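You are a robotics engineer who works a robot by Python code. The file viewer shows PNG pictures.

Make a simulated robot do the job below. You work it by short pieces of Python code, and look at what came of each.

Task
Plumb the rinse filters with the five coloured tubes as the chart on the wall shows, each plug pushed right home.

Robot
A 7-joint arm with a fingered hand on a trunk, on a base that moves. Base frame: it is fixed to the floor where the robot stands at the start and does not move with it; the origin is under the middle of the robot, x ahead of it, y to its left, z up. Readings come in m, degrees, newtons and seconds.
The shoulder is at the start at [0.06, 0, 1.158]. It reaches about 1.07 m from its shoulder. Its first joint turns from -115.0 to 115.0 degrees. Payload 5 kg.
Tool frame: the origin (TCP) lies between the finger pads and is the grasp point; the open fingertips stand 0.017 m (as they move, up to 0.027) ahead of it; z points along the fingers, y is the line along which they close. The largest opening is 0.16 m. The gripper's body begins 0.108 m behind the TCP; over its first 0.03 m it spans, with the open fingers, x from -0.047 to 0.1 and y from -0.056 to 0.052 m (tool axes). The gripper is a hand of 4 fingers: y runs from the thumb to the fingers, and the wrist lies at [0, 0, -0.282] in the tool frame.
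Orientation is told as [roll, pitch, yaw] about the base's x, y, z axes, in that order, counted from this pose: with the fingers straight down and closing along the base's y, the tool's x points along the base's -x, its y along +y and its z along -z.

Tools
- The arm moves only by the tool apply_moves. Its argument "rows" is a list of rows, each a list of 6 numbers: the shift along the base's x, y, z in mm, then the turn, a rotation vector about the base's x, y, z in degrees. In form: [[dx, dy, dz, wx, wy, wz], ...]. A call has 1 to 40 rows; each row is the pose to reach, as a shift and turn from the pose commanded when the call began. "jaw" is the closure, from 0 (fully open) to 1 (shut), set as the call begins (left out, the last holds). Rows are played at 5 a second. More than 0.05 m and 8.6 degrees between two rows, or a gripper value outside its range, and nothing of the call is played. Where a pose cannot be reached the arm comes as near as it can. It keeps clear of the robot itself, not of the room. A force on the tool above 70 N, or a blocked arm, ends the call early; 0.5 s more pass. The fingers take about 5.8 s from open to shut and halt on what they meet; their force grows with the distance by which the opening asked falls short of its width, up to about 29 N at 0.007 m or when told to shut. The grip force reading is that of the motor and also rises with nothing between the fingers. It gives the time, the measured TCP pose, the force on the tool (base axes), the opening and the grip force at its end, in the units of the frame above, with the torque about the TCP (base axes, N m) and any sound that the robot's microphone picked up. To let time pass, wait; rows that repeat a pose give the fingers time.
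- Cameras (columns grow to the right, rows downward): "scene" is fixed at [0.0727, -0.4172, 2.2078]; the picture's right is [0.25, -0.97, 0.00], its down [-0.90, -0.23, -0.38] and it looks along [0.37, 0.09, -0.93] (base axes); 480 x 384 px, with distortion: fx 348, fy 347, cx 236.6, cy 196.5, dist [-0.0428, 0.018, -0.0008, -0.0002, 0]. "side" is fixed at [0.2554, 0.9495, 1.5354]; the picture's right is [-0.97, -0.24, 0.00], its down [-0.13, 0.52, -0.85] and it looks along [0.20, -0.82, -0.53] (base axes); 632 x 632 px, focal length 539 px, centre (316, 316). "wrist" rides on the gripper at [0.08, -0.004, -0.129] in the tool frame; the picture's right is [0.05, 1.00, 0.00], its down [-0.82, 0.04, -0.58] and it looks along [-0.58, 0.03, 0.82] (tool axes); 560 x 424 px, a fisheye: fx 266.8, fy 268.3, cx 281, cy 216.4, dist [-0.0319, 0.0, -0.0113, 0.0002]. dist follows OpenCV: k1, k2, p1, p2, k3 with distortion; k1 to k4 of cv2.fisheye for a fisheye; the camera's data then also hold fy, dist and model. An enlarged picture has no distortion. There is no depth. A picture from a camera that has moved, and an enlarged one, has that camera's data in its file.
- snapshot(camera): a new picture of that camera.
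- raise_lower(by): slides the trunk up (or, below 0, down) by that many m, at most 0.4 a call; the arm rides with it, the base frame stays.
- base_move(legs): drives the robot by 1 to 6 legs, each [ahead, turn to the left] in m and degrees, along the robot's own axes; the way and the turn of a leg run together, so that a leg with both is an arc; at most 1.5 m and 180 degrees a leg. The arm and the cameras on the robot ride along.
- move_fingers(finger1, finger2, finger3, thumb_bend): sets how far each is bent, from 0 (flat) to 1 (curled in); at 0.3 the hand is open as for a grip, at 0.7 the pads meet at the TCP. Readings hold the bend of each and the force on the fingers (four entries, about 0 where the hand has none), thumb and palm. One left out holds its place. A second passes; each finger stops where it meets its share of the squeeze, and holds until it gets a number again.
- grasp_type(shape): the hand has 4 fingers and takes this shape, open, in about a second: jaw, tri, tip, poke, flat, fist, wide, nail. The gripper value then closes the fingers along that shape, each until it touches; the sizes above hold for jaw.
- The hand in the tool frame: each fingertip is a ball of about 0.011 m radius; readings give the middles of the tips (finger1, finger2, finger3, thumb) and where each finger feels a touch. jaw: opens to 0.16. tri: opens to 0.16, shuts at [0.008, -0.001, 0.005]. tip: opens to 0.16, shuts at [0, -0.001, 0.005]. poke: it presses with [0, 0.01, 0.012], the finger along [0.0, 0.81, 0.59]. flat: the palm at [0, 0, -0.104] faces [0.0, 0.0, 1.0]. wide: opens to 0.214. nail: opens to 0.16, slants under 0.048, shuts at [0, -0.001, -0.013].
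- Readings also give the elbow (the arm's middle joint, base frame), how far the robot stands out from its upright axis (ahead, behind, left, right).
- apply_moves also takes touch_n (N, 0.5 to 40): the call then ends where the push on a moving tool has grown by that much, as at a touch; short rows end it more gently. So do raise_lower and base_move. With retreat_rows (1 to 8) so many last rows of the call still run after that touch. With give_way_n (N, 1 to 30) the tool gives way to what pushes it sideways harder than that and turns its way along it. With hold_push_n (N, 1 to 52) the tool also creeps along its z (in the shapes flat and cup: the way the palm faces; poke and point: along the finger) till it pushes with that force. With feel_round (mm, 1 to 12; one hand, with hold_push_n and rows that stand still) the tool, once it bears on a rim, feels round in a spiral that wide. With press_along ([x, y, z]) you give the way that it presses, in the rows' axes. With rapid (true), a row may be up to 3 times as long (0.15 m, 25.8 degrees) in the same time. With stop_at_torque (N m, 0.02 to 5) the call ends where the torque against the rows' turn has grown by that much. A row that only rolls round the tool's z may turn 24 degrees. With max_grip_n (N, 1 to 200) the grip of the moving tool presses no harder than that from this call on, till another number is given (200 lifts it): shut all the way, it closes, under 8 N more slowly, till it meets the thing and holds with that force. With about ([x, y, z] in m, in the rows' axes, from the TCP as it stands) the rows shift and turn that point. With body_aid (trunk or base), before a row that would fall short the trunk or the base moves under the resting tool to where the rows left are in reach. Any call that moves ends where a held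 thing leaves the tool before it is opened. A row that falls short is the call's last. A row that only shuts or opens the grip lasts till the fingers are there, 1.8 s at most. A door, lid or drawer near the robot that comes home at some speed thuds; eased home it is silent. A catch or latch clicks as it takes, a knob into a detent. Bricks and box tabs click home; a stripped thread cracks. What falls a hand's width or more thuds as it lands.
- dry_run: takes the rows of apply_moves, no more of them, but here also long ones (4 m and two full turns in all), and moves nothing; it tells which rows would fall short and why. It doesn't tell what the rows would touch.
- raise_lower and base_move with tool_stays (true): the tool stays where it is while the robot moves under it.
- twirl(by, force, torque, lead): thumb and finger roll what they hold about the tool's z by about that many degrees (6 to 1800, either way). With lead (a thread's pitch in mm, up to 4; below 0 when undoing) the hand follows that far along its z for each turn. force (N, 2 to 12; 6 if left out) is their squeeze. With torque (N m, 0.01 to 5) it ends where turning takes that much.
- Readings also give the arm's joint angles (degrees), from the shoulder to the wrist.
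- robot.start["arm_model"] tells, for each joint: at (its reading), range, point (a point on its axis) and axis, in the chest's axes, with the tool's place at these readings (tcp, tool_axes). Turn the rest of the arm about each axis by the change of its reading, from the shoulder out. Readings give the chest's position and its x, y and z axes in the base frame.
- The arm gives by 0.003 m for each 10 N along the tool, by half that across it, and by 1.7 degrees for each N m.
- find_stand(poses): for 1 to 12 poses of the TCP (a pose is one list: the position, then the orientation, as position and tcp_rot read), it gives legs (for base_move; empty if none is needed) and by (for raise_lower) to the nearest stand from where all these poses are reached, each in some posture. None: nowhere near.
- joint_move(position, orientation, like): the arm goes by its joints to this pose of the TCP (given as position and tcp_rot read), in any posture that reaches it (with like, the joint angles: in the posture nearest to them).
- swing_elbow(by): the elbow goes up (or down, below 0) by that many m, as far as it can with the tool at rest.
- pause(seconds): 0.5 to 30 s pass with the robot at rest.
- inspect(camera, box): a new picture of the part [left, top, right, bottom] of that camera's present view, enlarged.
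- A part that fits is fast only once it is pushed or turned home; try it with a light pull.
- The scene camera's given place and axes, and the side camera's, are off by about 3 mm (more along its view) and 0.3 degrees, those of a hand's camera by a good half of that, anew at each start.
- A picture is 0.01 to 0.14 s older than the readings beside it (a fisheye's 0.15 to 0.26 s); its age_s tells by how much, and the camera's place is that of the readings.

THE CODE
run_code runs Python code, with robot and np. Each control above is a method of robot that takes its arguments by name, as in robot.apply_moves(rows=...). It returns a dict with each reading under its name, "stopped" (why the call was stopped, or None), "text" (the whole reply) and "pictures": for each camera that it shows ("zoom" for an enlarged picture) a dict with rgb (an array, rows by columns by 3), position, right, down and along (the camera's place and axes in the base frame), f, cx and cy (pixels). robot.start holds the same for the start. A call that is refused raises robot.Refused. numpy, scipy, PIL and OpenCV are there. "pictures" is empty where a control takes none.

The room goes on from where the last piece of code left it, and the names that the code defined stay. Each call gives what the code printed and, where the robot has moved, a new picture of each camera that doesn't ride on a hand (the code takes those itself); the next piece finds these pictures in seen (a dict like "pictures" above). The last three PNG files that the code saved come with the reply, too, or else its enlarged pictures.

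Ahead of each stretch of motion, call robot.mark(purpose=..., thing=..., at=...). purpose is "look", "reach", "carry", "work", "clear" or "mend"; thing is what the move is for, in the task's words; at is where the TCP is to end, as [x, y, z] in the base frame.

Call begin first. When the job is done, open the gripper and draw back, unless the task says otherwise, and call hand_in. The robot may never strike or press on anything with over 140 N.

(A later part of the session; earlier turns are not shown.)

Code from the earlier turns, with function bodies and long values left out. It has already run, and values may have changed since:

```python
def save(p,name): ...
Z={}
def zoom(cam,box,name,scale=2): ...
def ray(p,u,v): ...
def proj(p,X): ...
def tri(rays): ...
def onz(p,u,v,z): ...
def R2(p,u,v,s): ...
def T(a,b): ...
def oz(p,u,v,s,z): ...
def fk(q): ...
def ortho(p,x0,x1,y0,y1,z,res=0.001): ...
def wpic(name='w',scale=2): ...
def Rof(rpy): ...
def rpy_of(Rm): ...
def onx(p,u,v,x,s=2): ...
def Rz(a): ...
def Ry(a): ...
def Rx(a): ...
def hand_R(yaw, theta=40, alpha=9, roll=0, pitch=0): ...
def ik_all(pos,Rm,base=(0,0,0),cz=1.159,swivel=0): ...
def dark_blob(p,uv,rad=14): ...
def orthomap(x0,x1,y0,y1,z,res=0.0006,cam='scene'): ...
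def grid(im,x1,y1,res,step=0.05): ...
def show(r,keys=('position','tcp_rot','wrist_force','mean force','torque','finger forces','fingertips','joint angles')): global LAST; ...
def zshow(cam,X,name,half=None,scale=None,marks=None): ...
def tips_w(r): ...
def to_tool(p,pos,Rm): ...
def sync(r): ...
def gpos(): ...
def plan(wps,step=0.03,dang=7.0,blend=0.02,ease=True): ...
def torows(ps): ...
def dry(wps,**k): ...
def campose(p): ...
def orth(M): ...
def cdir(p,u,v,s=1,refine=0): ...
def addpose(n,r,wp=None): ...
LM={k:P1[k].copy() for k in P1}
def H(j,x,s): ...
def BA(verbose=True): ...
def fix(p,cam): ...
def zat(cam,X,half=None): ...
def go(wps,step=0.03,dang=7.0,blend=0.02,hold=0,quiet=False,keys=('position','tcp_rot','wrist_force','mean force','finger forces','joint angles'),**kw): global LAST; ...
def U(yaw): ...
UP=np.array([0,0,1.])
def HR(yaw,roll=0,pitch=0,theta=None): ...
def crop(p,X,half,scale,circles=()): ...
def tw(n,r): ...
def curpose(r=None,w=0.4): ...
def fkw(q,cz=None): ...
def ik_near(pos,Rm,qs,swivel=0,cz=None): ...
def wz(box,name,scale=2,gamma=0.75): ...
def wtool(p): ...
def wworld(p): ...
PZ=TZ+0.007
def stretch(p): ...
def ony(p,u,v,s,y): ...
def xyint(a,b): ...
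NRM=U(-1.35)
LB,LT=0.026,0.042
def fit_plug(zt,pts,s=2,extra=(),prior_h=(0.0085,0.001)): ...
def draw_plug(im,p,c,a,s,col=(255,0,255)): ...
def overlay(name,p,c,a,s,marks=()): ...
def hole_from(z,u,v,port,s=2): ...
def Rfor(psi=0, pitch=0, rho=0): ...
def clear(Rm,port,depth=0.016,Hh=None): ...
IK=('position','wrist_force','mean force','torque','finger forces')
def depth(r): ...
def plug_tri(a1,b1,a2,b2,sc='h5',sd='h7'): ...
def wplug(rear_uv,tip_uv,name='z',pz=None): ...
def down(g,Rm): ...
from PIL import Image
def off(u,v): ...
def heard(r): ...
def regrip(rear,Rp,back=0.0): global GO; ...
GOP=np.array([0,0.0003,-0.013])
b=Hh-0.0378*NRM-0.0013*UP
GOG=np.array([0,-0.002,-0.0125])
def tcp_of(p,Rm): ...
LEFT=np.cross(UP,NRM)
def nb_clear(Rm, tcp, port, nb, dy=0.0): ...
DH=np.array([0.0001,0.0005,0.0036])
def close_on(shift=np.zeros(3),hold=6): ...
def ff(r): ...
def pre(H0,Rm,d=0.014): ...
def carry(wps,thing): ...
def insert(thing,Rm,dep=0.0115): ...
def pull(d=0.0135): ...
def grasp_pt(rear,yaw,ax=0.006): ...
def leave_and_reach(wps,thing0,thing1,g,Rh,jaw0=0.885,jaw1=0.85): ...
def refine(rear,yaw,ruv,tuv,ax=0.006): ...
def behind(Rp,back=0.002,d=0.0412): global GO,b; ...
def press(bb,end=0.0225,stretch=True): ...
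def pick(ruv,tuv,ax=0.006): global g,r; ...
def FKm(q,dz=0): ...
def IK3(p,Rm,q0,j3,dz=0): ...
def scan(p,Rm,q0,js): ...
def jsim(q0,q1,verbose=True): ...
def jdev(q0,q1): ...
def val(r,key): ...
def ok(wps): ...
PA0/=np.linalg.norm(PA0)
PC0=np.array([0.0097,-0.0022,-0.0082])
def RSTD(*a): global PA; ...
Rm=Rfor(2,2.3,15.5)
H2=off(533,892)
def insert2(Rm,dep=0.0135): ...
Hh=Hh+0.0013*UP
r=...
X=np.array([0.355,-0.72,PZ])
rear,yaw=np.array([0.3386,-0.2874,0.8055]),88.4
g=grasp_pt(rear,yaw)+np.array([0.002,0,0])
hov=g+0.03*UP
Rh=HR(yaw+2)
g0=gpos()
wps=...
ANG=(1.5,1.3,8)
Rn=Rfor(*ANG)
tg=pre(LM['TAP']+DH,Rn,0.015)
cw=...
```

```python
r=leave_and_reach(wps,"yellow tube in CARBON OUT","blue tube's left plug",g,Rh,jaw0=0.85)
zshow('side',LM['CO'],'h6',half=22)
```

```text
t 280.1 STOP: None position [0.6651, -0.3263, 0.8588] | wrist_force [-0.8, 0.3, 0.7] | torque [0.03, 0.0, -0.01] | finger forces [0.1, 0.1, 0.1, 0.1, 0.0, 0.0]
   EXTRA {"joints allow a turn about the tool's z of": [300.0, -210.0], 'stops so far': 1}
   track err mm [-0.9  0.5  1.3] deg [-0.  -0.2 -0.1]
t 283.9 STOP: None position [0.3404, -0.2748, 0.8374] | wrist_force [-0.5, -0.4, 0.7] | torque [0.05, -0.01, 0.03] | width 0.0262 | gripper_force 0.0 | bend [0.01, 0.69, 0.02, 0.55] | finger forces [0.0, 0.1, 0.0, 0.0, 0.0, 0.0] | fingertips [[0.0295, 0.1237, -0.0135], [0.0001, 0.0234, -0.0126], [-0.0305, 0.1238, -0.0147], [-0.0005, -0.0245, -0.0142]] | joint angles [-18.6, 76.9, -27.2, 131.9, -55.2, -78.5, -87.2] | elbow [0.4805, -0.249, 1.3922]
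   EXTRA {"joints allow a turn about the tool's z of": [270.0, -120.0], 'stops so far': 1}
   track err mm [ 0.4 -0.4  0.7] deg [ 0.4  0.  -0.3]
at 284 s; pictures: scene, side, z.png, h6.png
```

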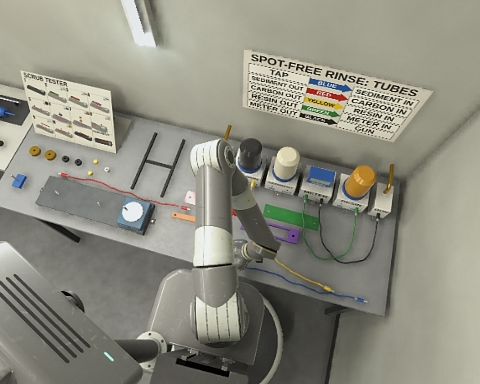

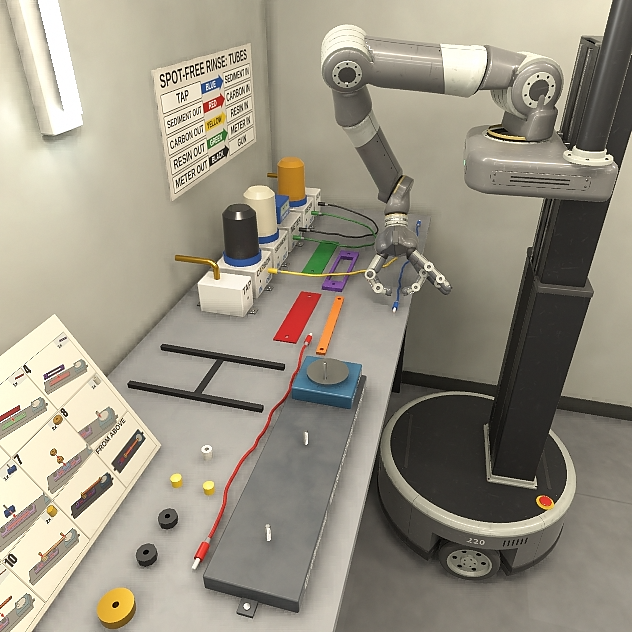

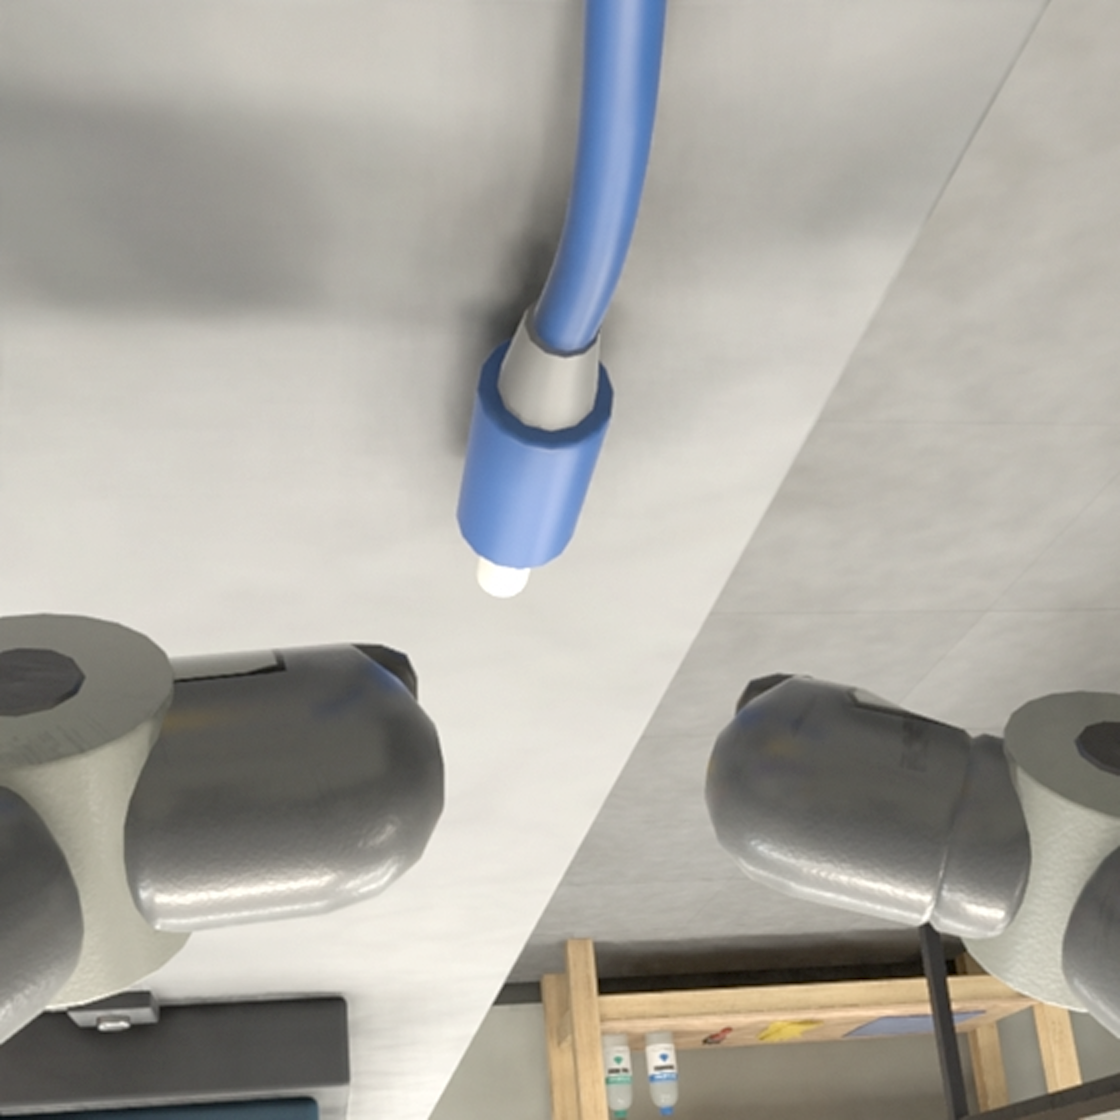

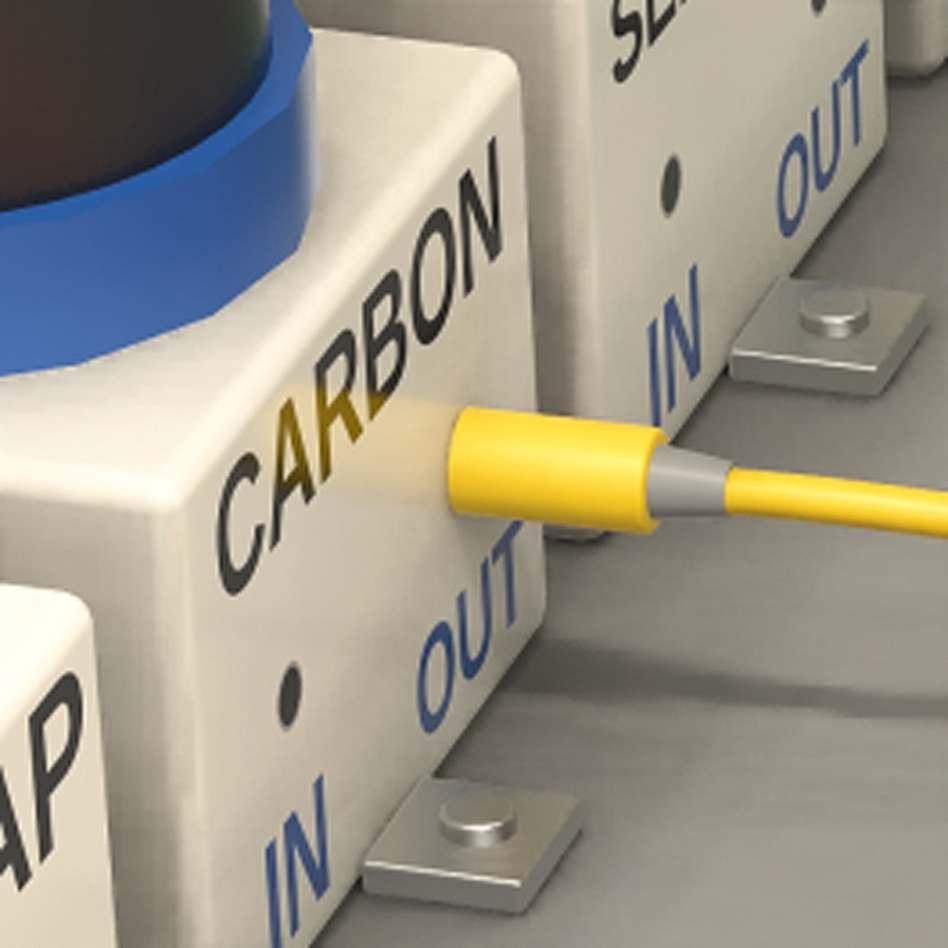

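```python
def pick(ruv,tuv,ax=0.006):
    global g,r
    g,y2=refine(rear,yaw,ruv,tuv,ax)
    print(g, gpos())
    if np.linalg.norm((g-gpos())[:2])<0.007:
        r=down(g,Rh)
        if gpos()[2]<0.8185:
            r=close_on(hold=6)
    wz([230,165,330,241],'z')
pick((545,393),(503,574),ax=0.0068)
```

```text
wrist rear [ 0.3422 -0.2836  0.806 ] yaw 89.1 len 0.0397
wrist - tri: along, left mm 3.9057654373815036 -3.4987409008451764
[ 0.3448 -0.2788  0.8165] [ 0.3439 -0.2816  0.8468]
t 286.6 STOP: stopped in row 11: the force on the tool changed by as much as was asked; the commanded pose now lies on the row's line, as far along as the tool got wrist_force [-0.2, 0.4, 1.2] | finger forces [0.1, 0.0, 0.1, 0.0, 0.9, 0.0]
   EXTRA {'touch': [None, None, None, [0.0088, -0.0261, -0.0019]], "joints allow a turn about the tool's z of": [280.0, -120.0], 'stops so far': 1, 'stopped in row 11': "the force on the tool changed by as much as was asked; the commanded pose now lies on the row's line, as far along as the tool got"}
   track err mm [0. 0. 0.] deg [0. 0. 0.]
pinch at [ 0.3454 -0.2801  0.8158]
t 288.4 STOP: None position [0.3414, -0.2731, 0.8063] | wrist_force [-1.3, 0.2, 2.7] | mean force [0.17, -0.13, 1.18] | torque [-0.04, 0.02, 0.01] | width 0.0048 | gripper_force 17.5 | bend [0.16, 0.74, 0.13, 0.59] | finger forces [0.0, 12.8, 0.1, 0.0, 12.1, 0.0] | fingertips [[0.03, 0.1084, -0.0023], [-0.0002, 0.0115, -0.012], [-0.0297, 0.1109, -0.0044], [-0.0002, -0.018, -0.0134]]
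   EXTRA {'touch': [None, [0.0012, 0.0046, -0.0029], None, [-0.0002, -0.0092, -0.0026]], "joints allow a turn about the tool's z of": [280.0, -120.0], 'stops so far': 1}
   track err mm [-0.2 -0.1  1.3] deg [ 0.3  0.  -0.3]
at 288 s; pictures: scene, side, z.png
```

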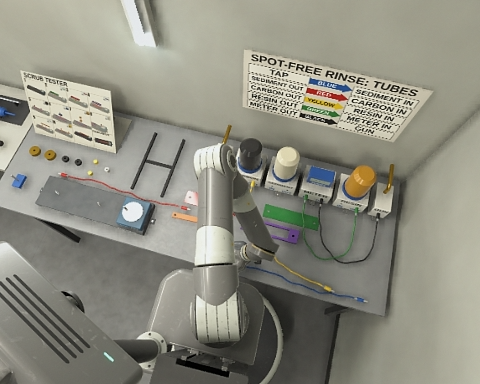

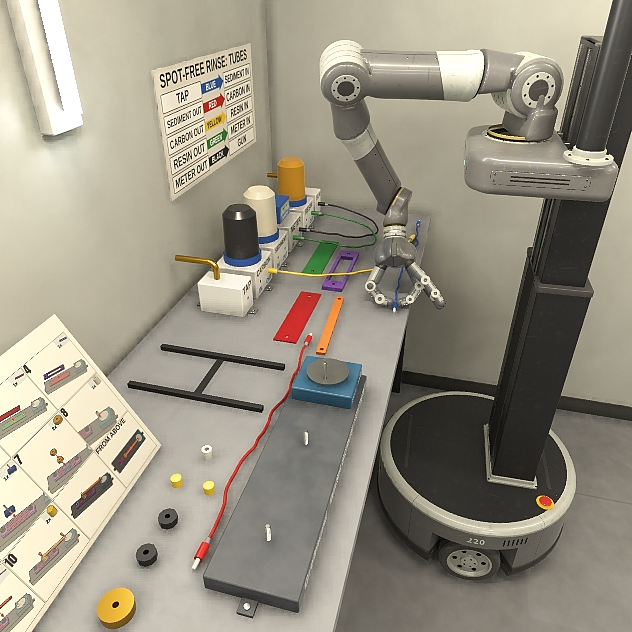

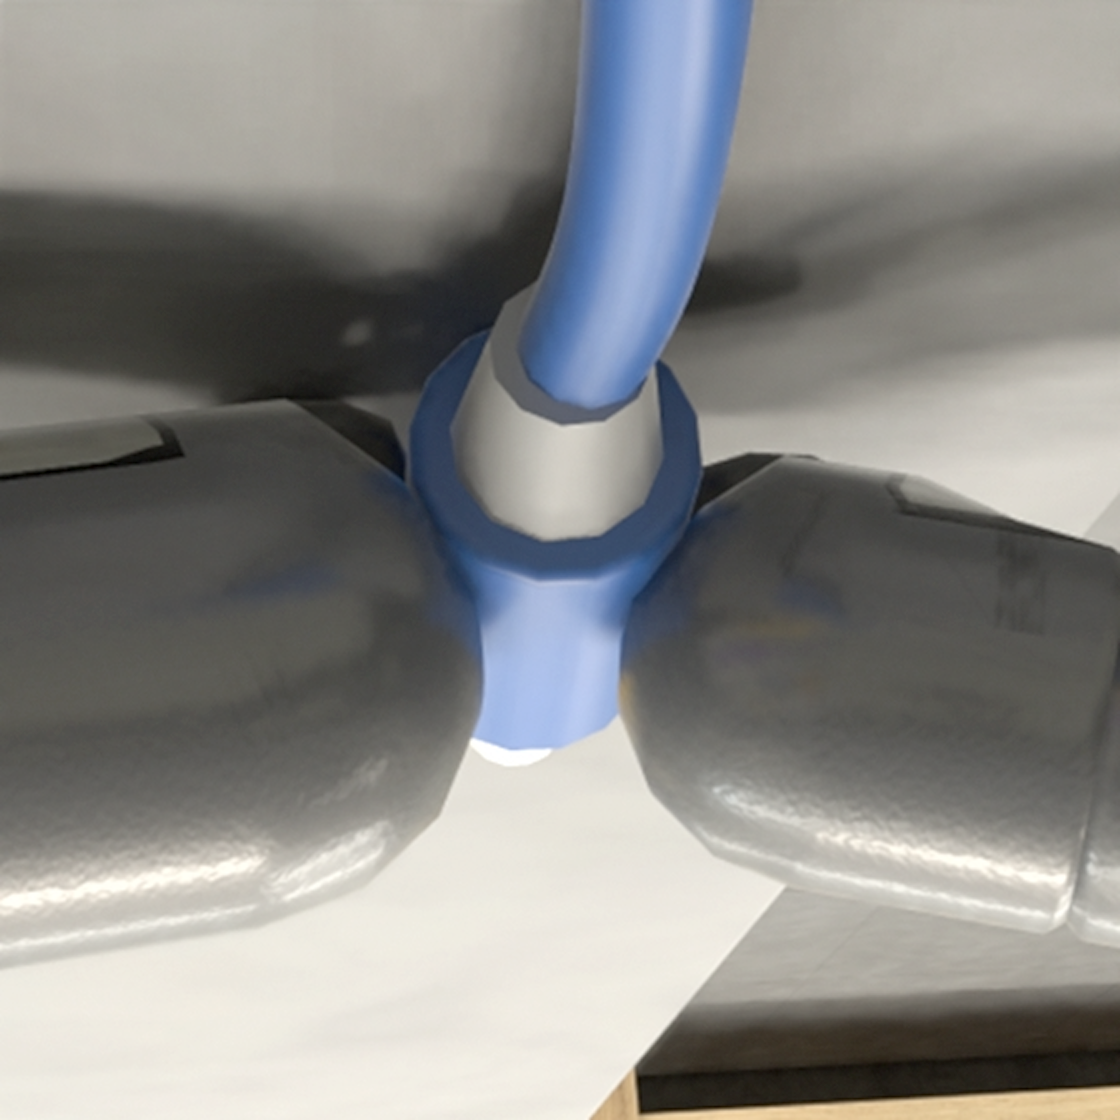

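```python
def firm():
    global r
    for i in range(3):
        if ff(r)[1]>=20: break
        r=robot.apply_moves(rows=[[0]*6]*2,jaw=1.0,max_grip_n=200); show(r,('gripper_force','finger forces','bend'))
firm()
port='TAP'; H0=LM[port]+DH; Rm=Rn; tgt=tg
cw[0]=(gpos()+0.015*UP,None,0.008)
if ok(cw) and ff(r)[1]>=15:
    r=carry(cw,"blue tube's left plug to TAP")
```

```text
t 289.3 STOP: None gripper_force 29.0 | finger forces [0.0, 24.2, 0.0, 0.1, 23.7, 0.1] | bend [0.24, 0.74, 0.25, 0.59]
   EXTRA {'touch': [None, [0.0007, 0.0057, -0.0032], None, [-0.0002, -0.0098, -0.0024]], "joints allow a turn about the tool's z of": [280.0, -120.0], 'stops so far': 1}
every row is in reach
t 290.2 STOP: None wrist_force [0.2, -0.6, 3.8] | bend [0.01, 0.74, 0.01, 0.59] | finger forces [0.0, 24.4, 0.0, 0.0, 23.8, 0.1] | fingertips [[0.0303, 0.1256, -0.0162], [-0.0002, 0.0115, -0.012], [-0.03, 0.1251, -0.0149], [-0.0003, -0.0179, -0.0124]]
   EXTRA {'touch': [None, [0.0007, 0.0046, -0.003], None, [0.0008, -0.0089, -0.0023]], 'stops so far': 1}
t 295.2 STOP: None position [0.6592, -0.1649, 0.8372] | wrist_force [-0.5, 0.5, -0.2] | torque [-0.01, -0.01, 0.04] | width 0.1318 | gripper_force 23.9 | bend [0.01, 0.74, 0.01, 0.59] | finger forces [0.0, 24.0, 0.1, 0.0, 23.4, 0.0] | fingertips [[0.0304, 0.1252, -0.0163], [0.0, 0.012, -0.0116], [-0.0299, 0.1261, -0.016], [-0.0003, -0.0179, -0.0124]] | joint angles [-27.9, 66.4, -6.8, 113.1, 14.8, -40.1, -55.2]
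   EXTRA {'touch': [None, [0.001, 0.0047, -0.0031], None, [-0.0004, -0.0089, -0.0023]], "joints allow a turn about the tool's z of": [250.0, -180.0], 'stops so far': 1}
   track err mm [-3.6  2.7 -1.9] deg [0.2 0.2 0. ]
at 295 s; pictures: scene, side, z.png, w.png
```

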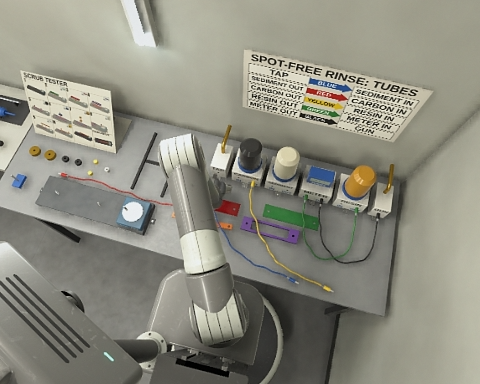

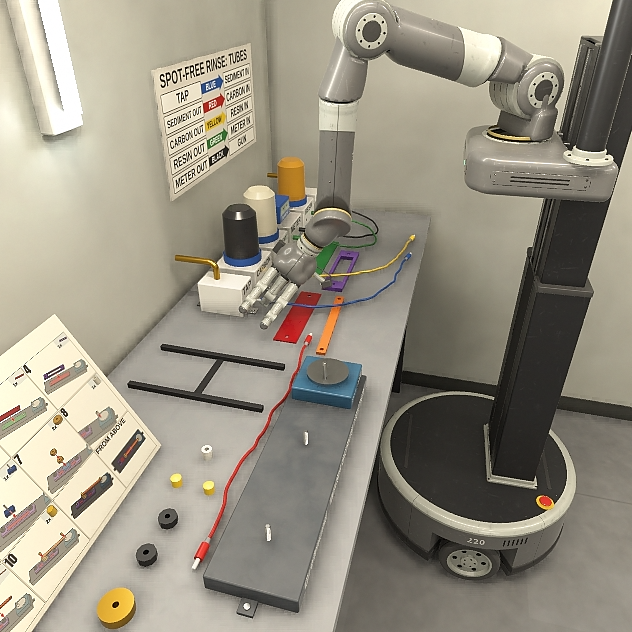

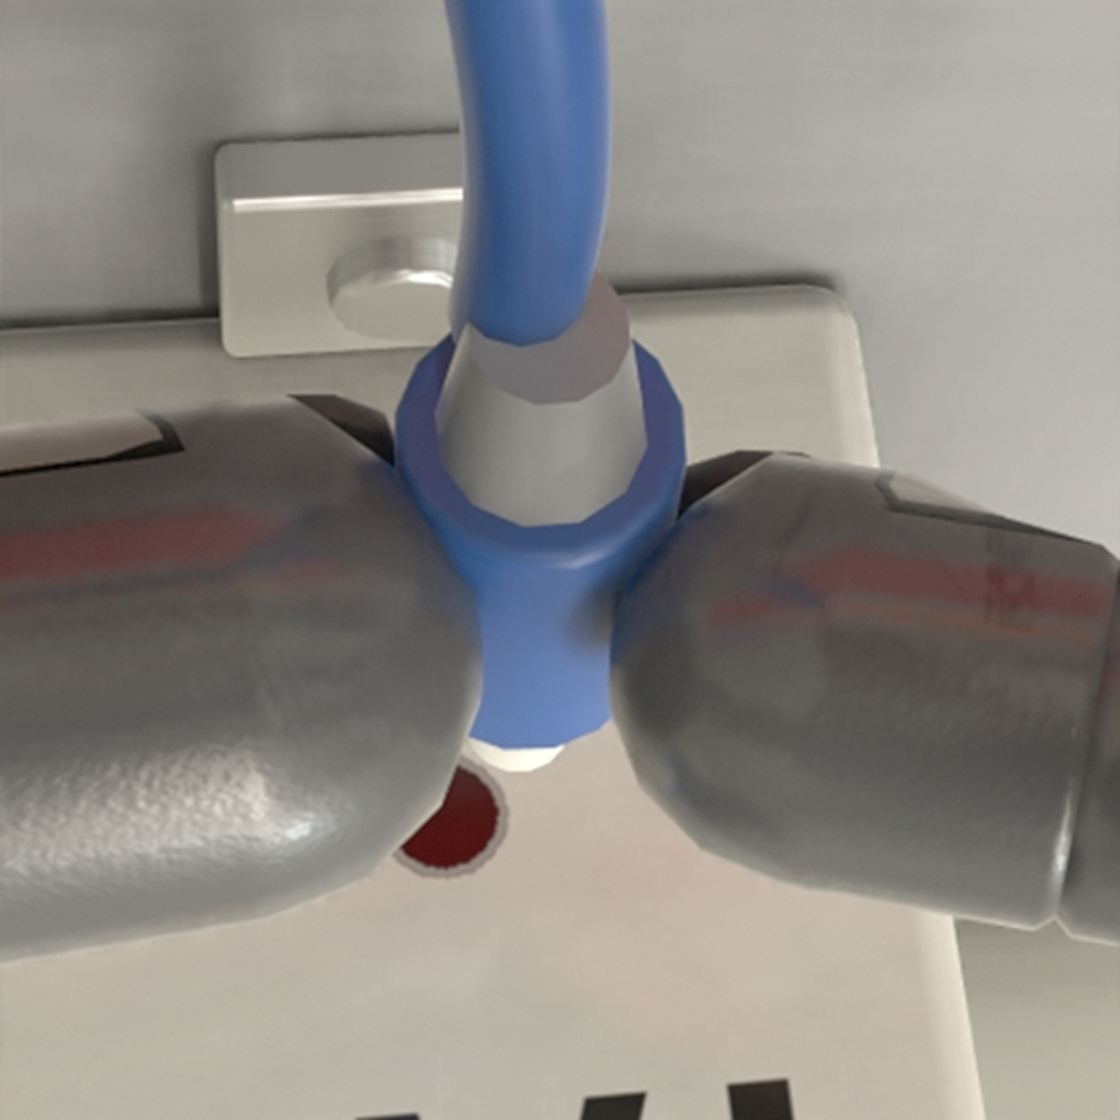

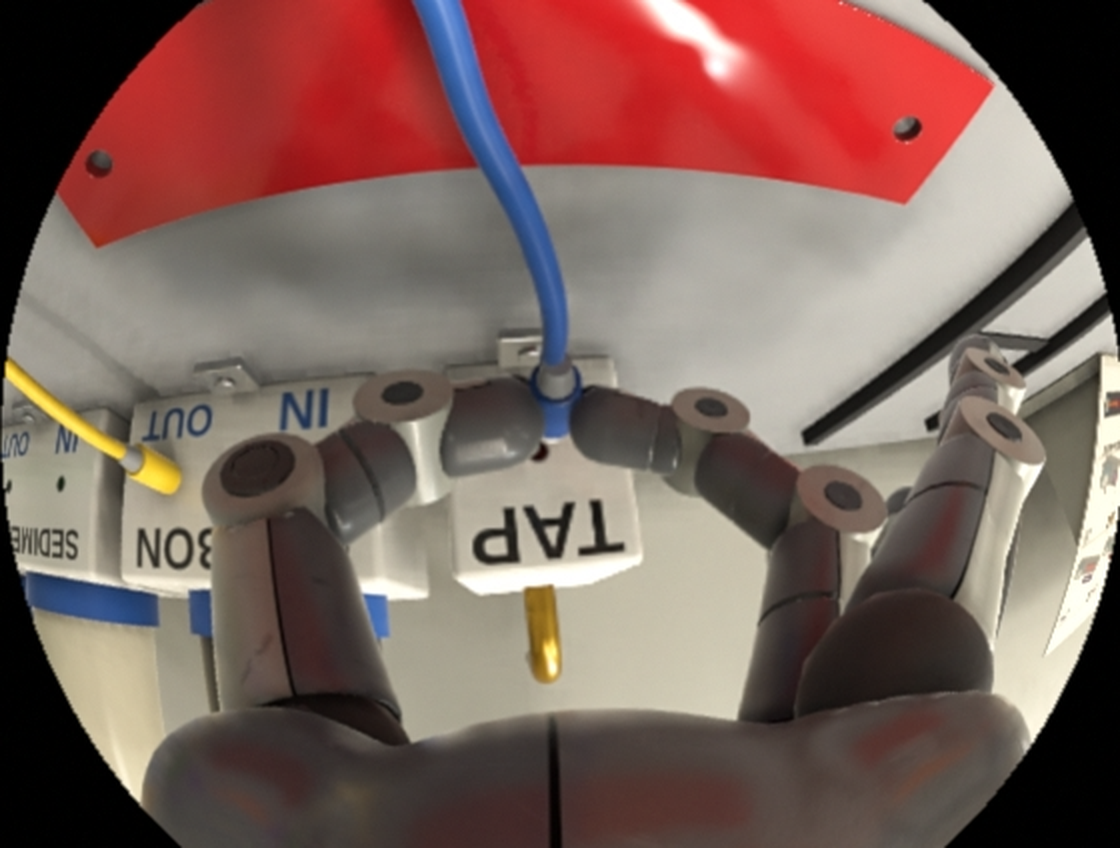

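```python
pts={'rear':[(395,430),(398,405),(420,362),(451,335),(632,338),(657,360),(681,402),(686,450),(560,568),(505,562),(605,553)],'front':[(471,736),(503,748),(555,747),(592,736),(610,718)],'pin':[(472,750),(488,765),(518,772),(548,764),(563,748)]}
PC,PA=fit_plug(wtool(Z['z']),pts)
GO=PC+LT*PA
Hh=off(445,816)
print(PC,PA,Hh-LM[port])
Rm=Rfor(0.8,0.8,8)
def lineup(thing):
    global r
    robot.mark(purpose='work',thing=thing,at=tcp_of(Hh+0.016*NRM,Rm))
    r=go([(Hh-0.008*NRM,Rm,0.005),(Hh-0.003*NRM,Rm,0.003)],dang=5,hold=1,keys=IK)
    curpose()
    wz([230,165,330,241],'z')
lineup("push blue tube's plug home in TAP")
```

```text
plug rear fwd,left,up mm / yaw,pitch [-6.4 -0.2 -9.2 -0.1  2. ] +- [0.5 0.1 0.2 0.1 0.2] rms 0.75
H2 [ 0.7071 -0.1727  0.8391] hole - tip: fwd,left,up mm [17.0677 -3.3012 -0.2609]
[ 0.0106 -0.0032 -0.0082] [-0.8291 -0.002   0.5591] [-0.     -0.0015  0.002 ]
t 296.5 STOP: None position [0.6744, -0.1672, 0.8382] | wrist_force [-0.9, -0.4, -0.1] | torque [0.02, -0.03, 0.03] | finger forces [0.0, 24.0, 0.0, 0.0, 23.6, 0.0]
   EXTRA {'touch': [None, [0.0013, 0.0039, -0.0032], None, [-0.0007, -0.0101, -0.0021]], "joints allow a turn about the tool's z of": [260.0, -180.0], 'stops so far': 1}
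   track err mm [-1.1  1.8 -0.2] deg [ 0.1 -0.1 -0. ]
at 297 s; pictures: scene, side, z.png
```

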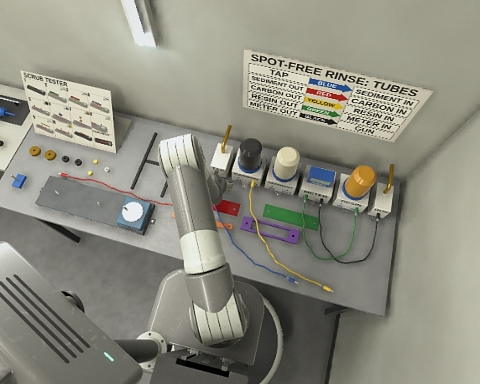

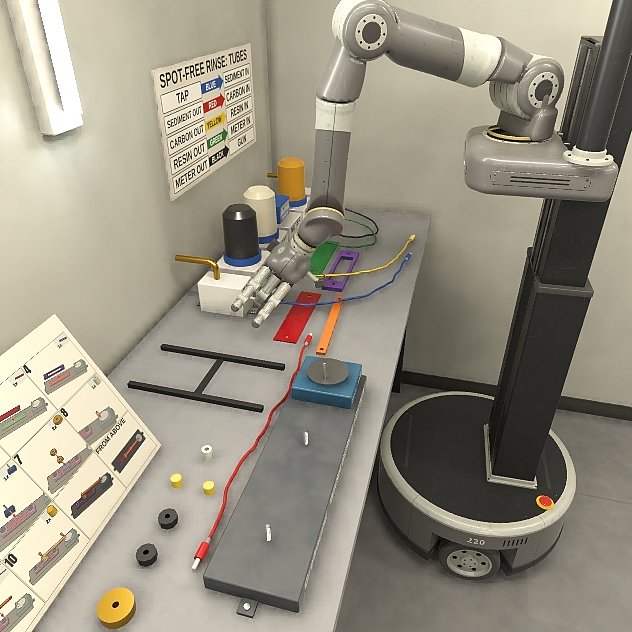

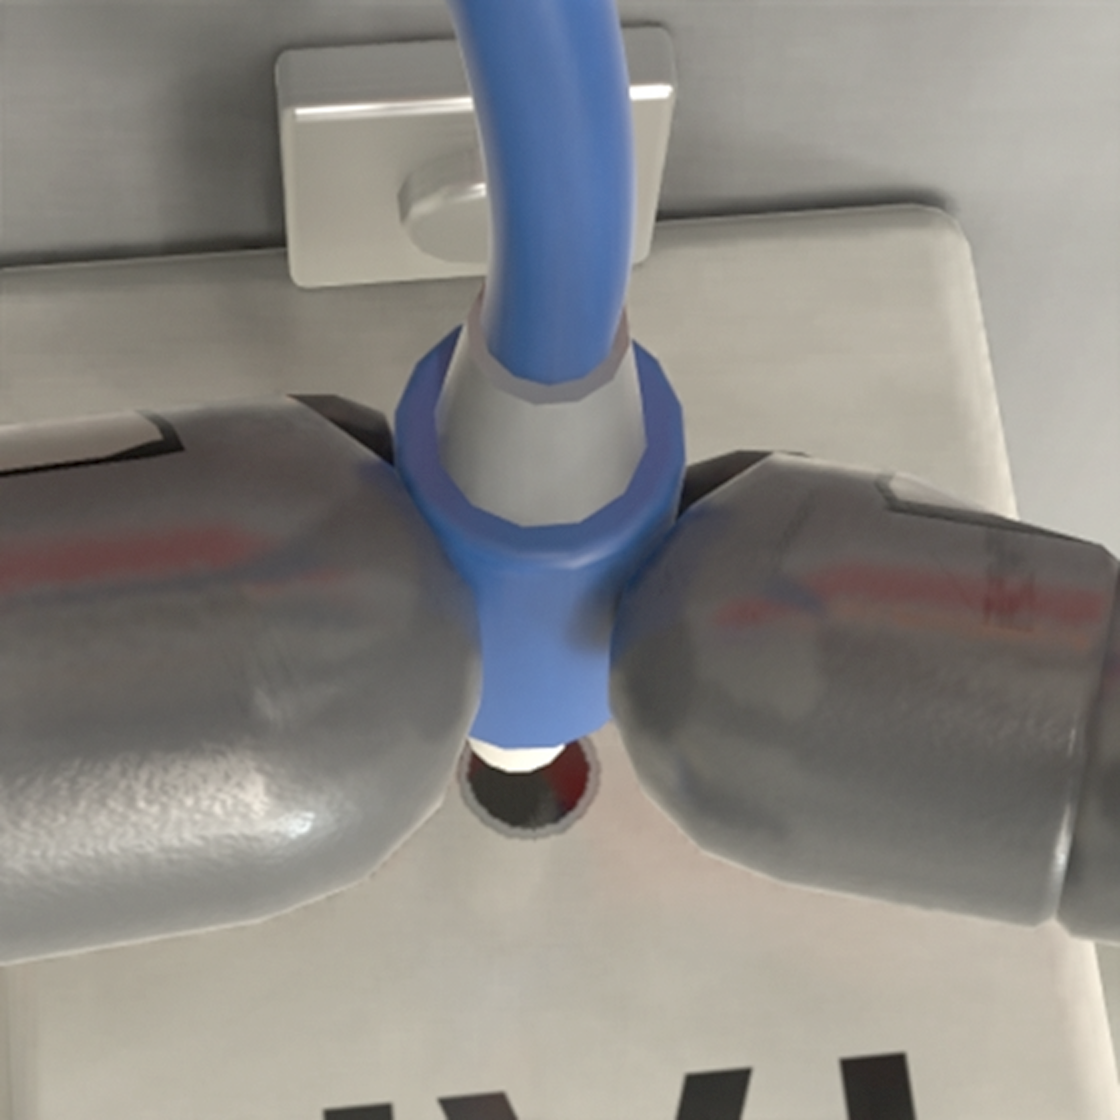

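```python
H2=off(529,770)
Hh=H2-0.0004*UP
r=insert2(Rm,0.014)
if depth(r)>7.5:
    r=behind(Rm,back=0.0025 if not r['stopped'] else 0.0006)
wz([230,165,330,241],'z')
```

```text
H2 [ 0.7071 -0.1712  0.8404] hole - tip: fwd,left,up mm [3.4384 0.7657 1.3259]
t 298.9 STOP: None position [0.6906, -0.1675, 0.8399] | wrist_force [-4.0, 1.1, -0.6] | torque [0.01, 0.0, 0.01] | finger forces [0.1, 24.8, 0.1, 0.0, 23.8, 0.1]
   EXTRA {'touch': [None, [0.0011, 0.0035, -0.0024], None, [0.0011, -0.0103, -0.0017]], "joints allow a turn about the tool's z of": [260.0, -180.0], 'stops so far': 1}
   track err mm [-1.9  0.4  0.7] deg [ 0.1  0.1 -0.1]
depth 12.1
t 302.1 STOP: None position [0.6733, -0.1694, 0.8294] | wrist_force [0.6, -1.0, -0.4] | torque [0.01, -0.01, 0.03] | finger forces [0.0, 0.0, 0.0, 0.0, 0.0, 0.1] | bend [0.02, 0.71, 0.01, 0.56]
   EXTRA {"joints allow a turn about the tool's z of": [250.0, -180.0], 'stops so far': 1}
   track err mm [-0.   0.3  1.8] deg [ 0.1  0.  -0. ]
at 302 s; pictures: scene, side, z.png
```

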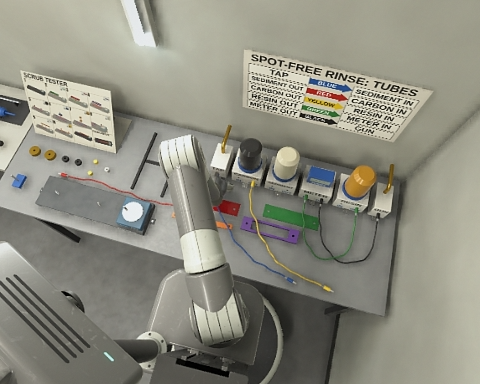

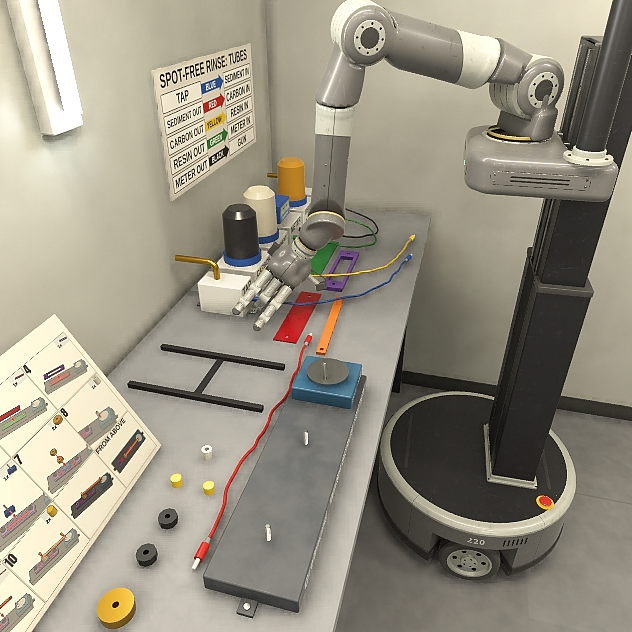

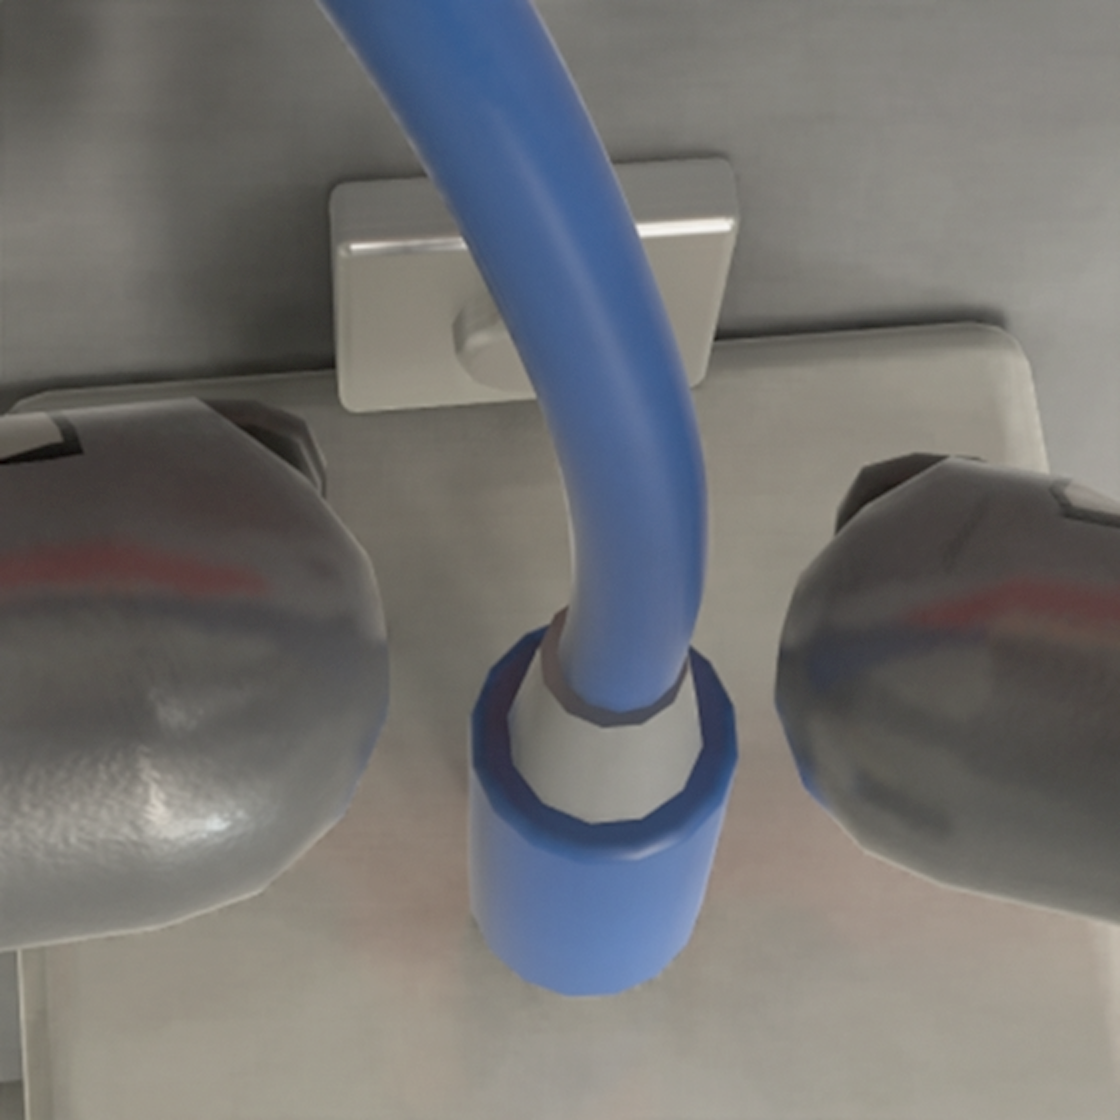

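```python
Hh=Hh+0.0008*UP
r=press(b+0.001*UP+0.0008*LEFT,stretch=False)
if heard(r): r=pull()
X=np.array([0.36,-0.65,PZ])
zshow('scene',X,'h5',half=45); zshow('side',X,'h7',half=32)
im=orthomap(0.27,0.75,-0.86,-0.26,0.802)
im2=grid(im,0.75,-0.26,0.0006)
(Image.fromarray(im2) if not hasattr(im2,'save') else im2).save('m.png')
```

```text
t 303.0 STOP: None position [0.6747, -0.1697, 0.8299] | wrist_force [1.5, 0.9, 0.5] | torque [-0.04, 0.0, -0.01] | finger forces [0.0, 6.1, 0.0, 0.0, 5.0, 0.1] | bend [0.03, 0.74, 0.02, 0.59] | fingertips [[0.0296, 0.1228, -0.0137], [-0.0005, 0.0119, -0.0126], [-0.0306, 0.1236, -0.013], [0.0004, -0.0155, -0.0148]]
   EXTRA {'touch': [None, [-0.0048, 0.0033, -0.0051], None, [-0.0043, -0.0058, -0.0074]], "joints allow a turn about the tool's z of": [250.0, -180.0], 'stops so far': 1}
   track err mm [ 1.1 -0.8  1.3] deg [ 0.1  0.  -0. ]
t 306.1 STOP: None position [0.6845, -0.1699, 0.8285] | wrist_force [-15.9, 1.7, 0.3] | torque [-0.01, -0.14, 0.0] | finger forces [0.1, 11.8, 0.1, 0.1, 8.7, 0.1] | bend [0.26, 0.74, 0.26, 0.86] | fingertips [[0.0299, 0.096, 0.0039], [-0.0002, 0.0124, -0.0119], [-0.0304, 0.096, 0.0028], [-0.0004, -0.0146, -0.015]]
   EXTRA {'touch': [None, [-0.005, 0.0059, -0.008], None, [-0.0041, -0.0055, -0.0093]], "joints allow a turn about the tool's z of": [250.0, -180.0], 'heard': 'snap', 'stops so far': 1}
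   track err mm [-7.6 -0.6 -0.7] deg [-0.1  0.2  0.1]
HEARD ['heard: snap']
t 307.8 STOP: None position [0.6814, -0.1696, 0.8301] | wrist_force [3.1, 1.4, 0.2] | torque [-0.01, 0.01, 0.02] | finger forces [0.0, 1.5, 0.1, 0.0, 1.0, 0.0]
   EXTRA {'touch': [None, [-0.0013, 0.005, -0.0105], None, [-0.0001, -0.003, -0.0122]], "joints allow a turn about the tool's z of": [250.0, -180.0], 'stops so far': 1}
   track err mm [ 2.8 -0.6  0.9] deg [ 0.1  0.1 -0. ]
HEARD []
at 308 s; pictures: scene, side, h5.png, h7.png, m.png
```

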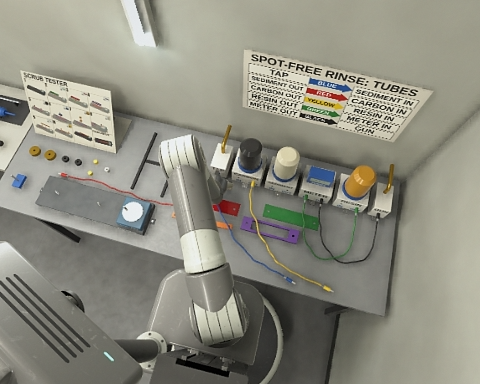

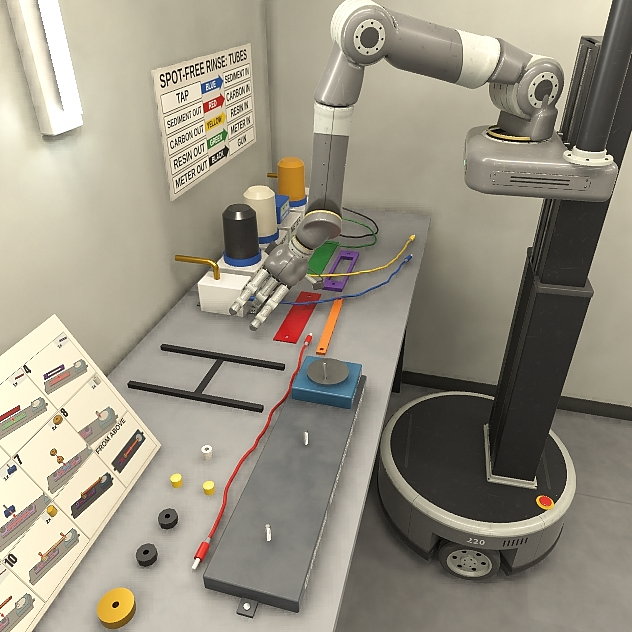

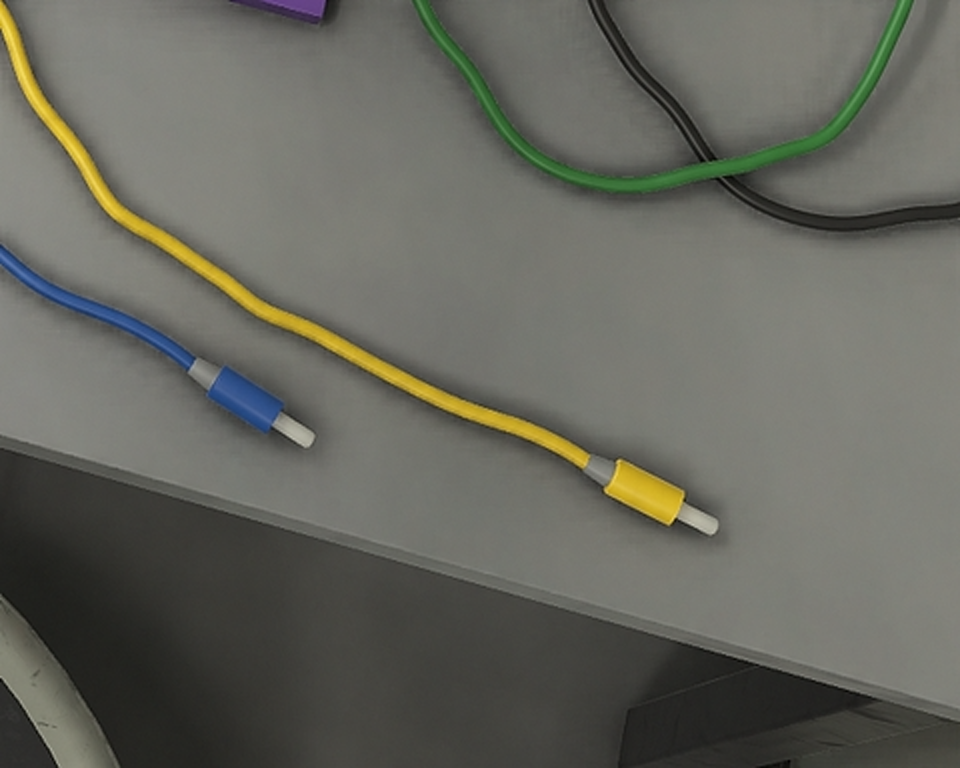

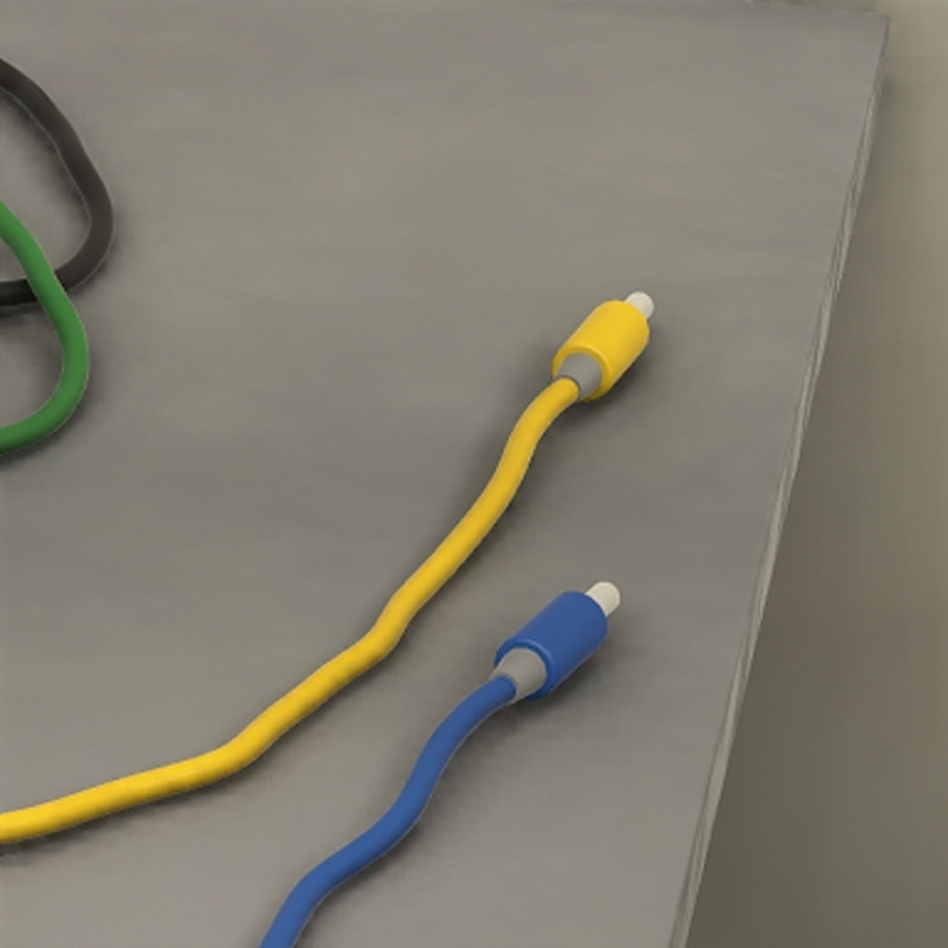

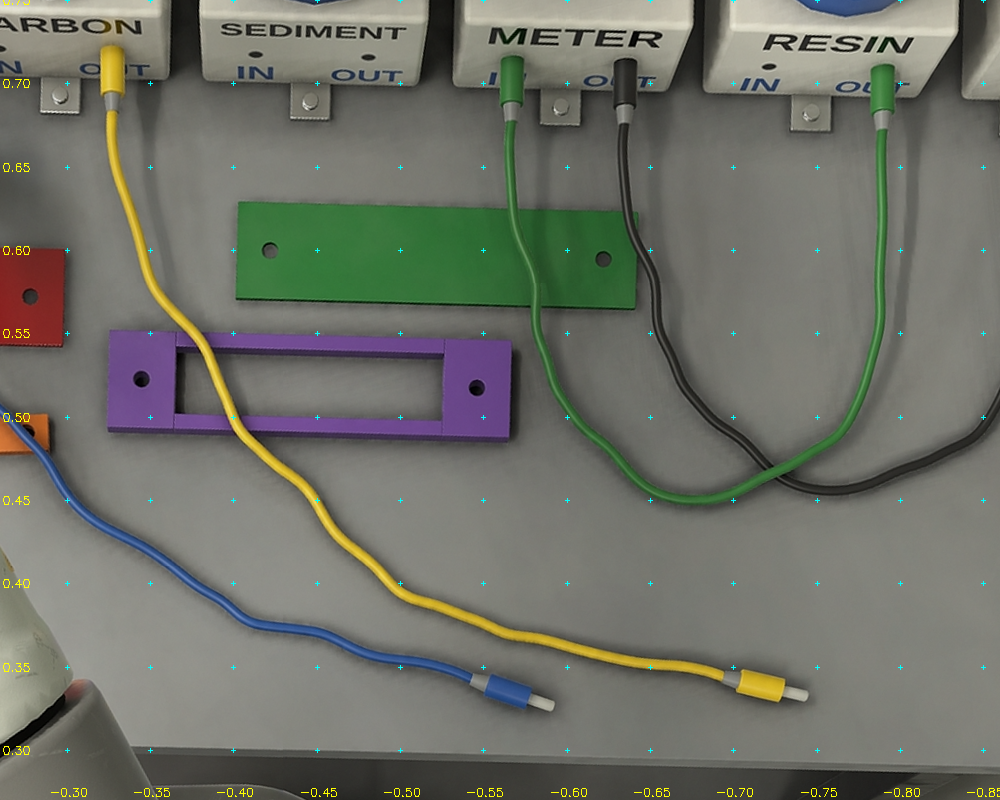

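```python
BR=plug_tri((313,440),(607,594),(193,364),(503,686))
rear,yaw=plug_tri((717,526),(642,302),(586,463),(568,390))
GO=GOG.copy()
g=grasp_pt(rear,yaw); hov=g+0.03*UP; Rh=HR(yaw+3,1)
g0=gpos()
wps=[(g0+0.001*UP,None,0.0005),(g0+0.028*UP-0.008*NRM,None,0.014),(np.array([0.61,-0.27,0.925]),HR(-10,0,6),0.04),(np.array([0.50,-0.50,0.935]),HR(-50,0,8),0.045),(np.array([0.385,-0.665,0.895]),HR(-90,0,3),0.04),(hov+0.012*UP,Rh,0.03),(hov,Rh,0.012)]
PC,PA=PC0.copy(),PA0.copy()
ANG=(3,2.3,4); Rn=Rfor(*ANG); tg=pre(LM['RI']+DH,Rn,0.015)
cw=[(g+0.015*UP,Rh,0.008),(np.array([0.365,-0.70,0.90]),HR(-92,0,0),0.03),(np.array([0.45,-0.715,0.985]),HR(-65,0,0),0.035),(np.array([0.56,-0.735,0.985]),HR(-30,0,0),0.035),(tg-0.03*NRM+0.035*UP,Rn,0.03),(tg,Rn,0.014)]
print(ok(wps), ok(wps+cw), np.degrees(np.arcsin(Rh[2,1])))
H0=LM['RI']+DH
for nb in ['RO','MO','MI']: print(nb,nb_clear(Rn,H0+0.012*NRM-Rn@(PC+LT*PA),'RI',nb,0.003), nb_clear(Rn,H0-0.031*NRM-0.0013*UP-Rn@GOP,'RI',nb,0.0))
```

```text
tip [ 0.3257 -0.5918  0.8054] tail [ 0.3422 -0.5424  0.8059] len 0.0521 yaw -108.5 rear [ 0.339  -0.5519  0.8058] [0.0003 0.0002]
tip [ 0.3319 -0.7434  0.806 ] tail [ 0.3431 -0.6926  0.8054] len 0.052 yaw -102.4 rear [ 0.3409 -0.7024  0.8055] [0.0005 0.0001]
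every row is in reach
every row is in reach
True True 7.461433920001316
RO {'thumb': (3.0, 6.5)} {'thumb': (3.3, 1.7)}
MO {} {}
MI {} {}
at 308 s; pictures: scene, side
```

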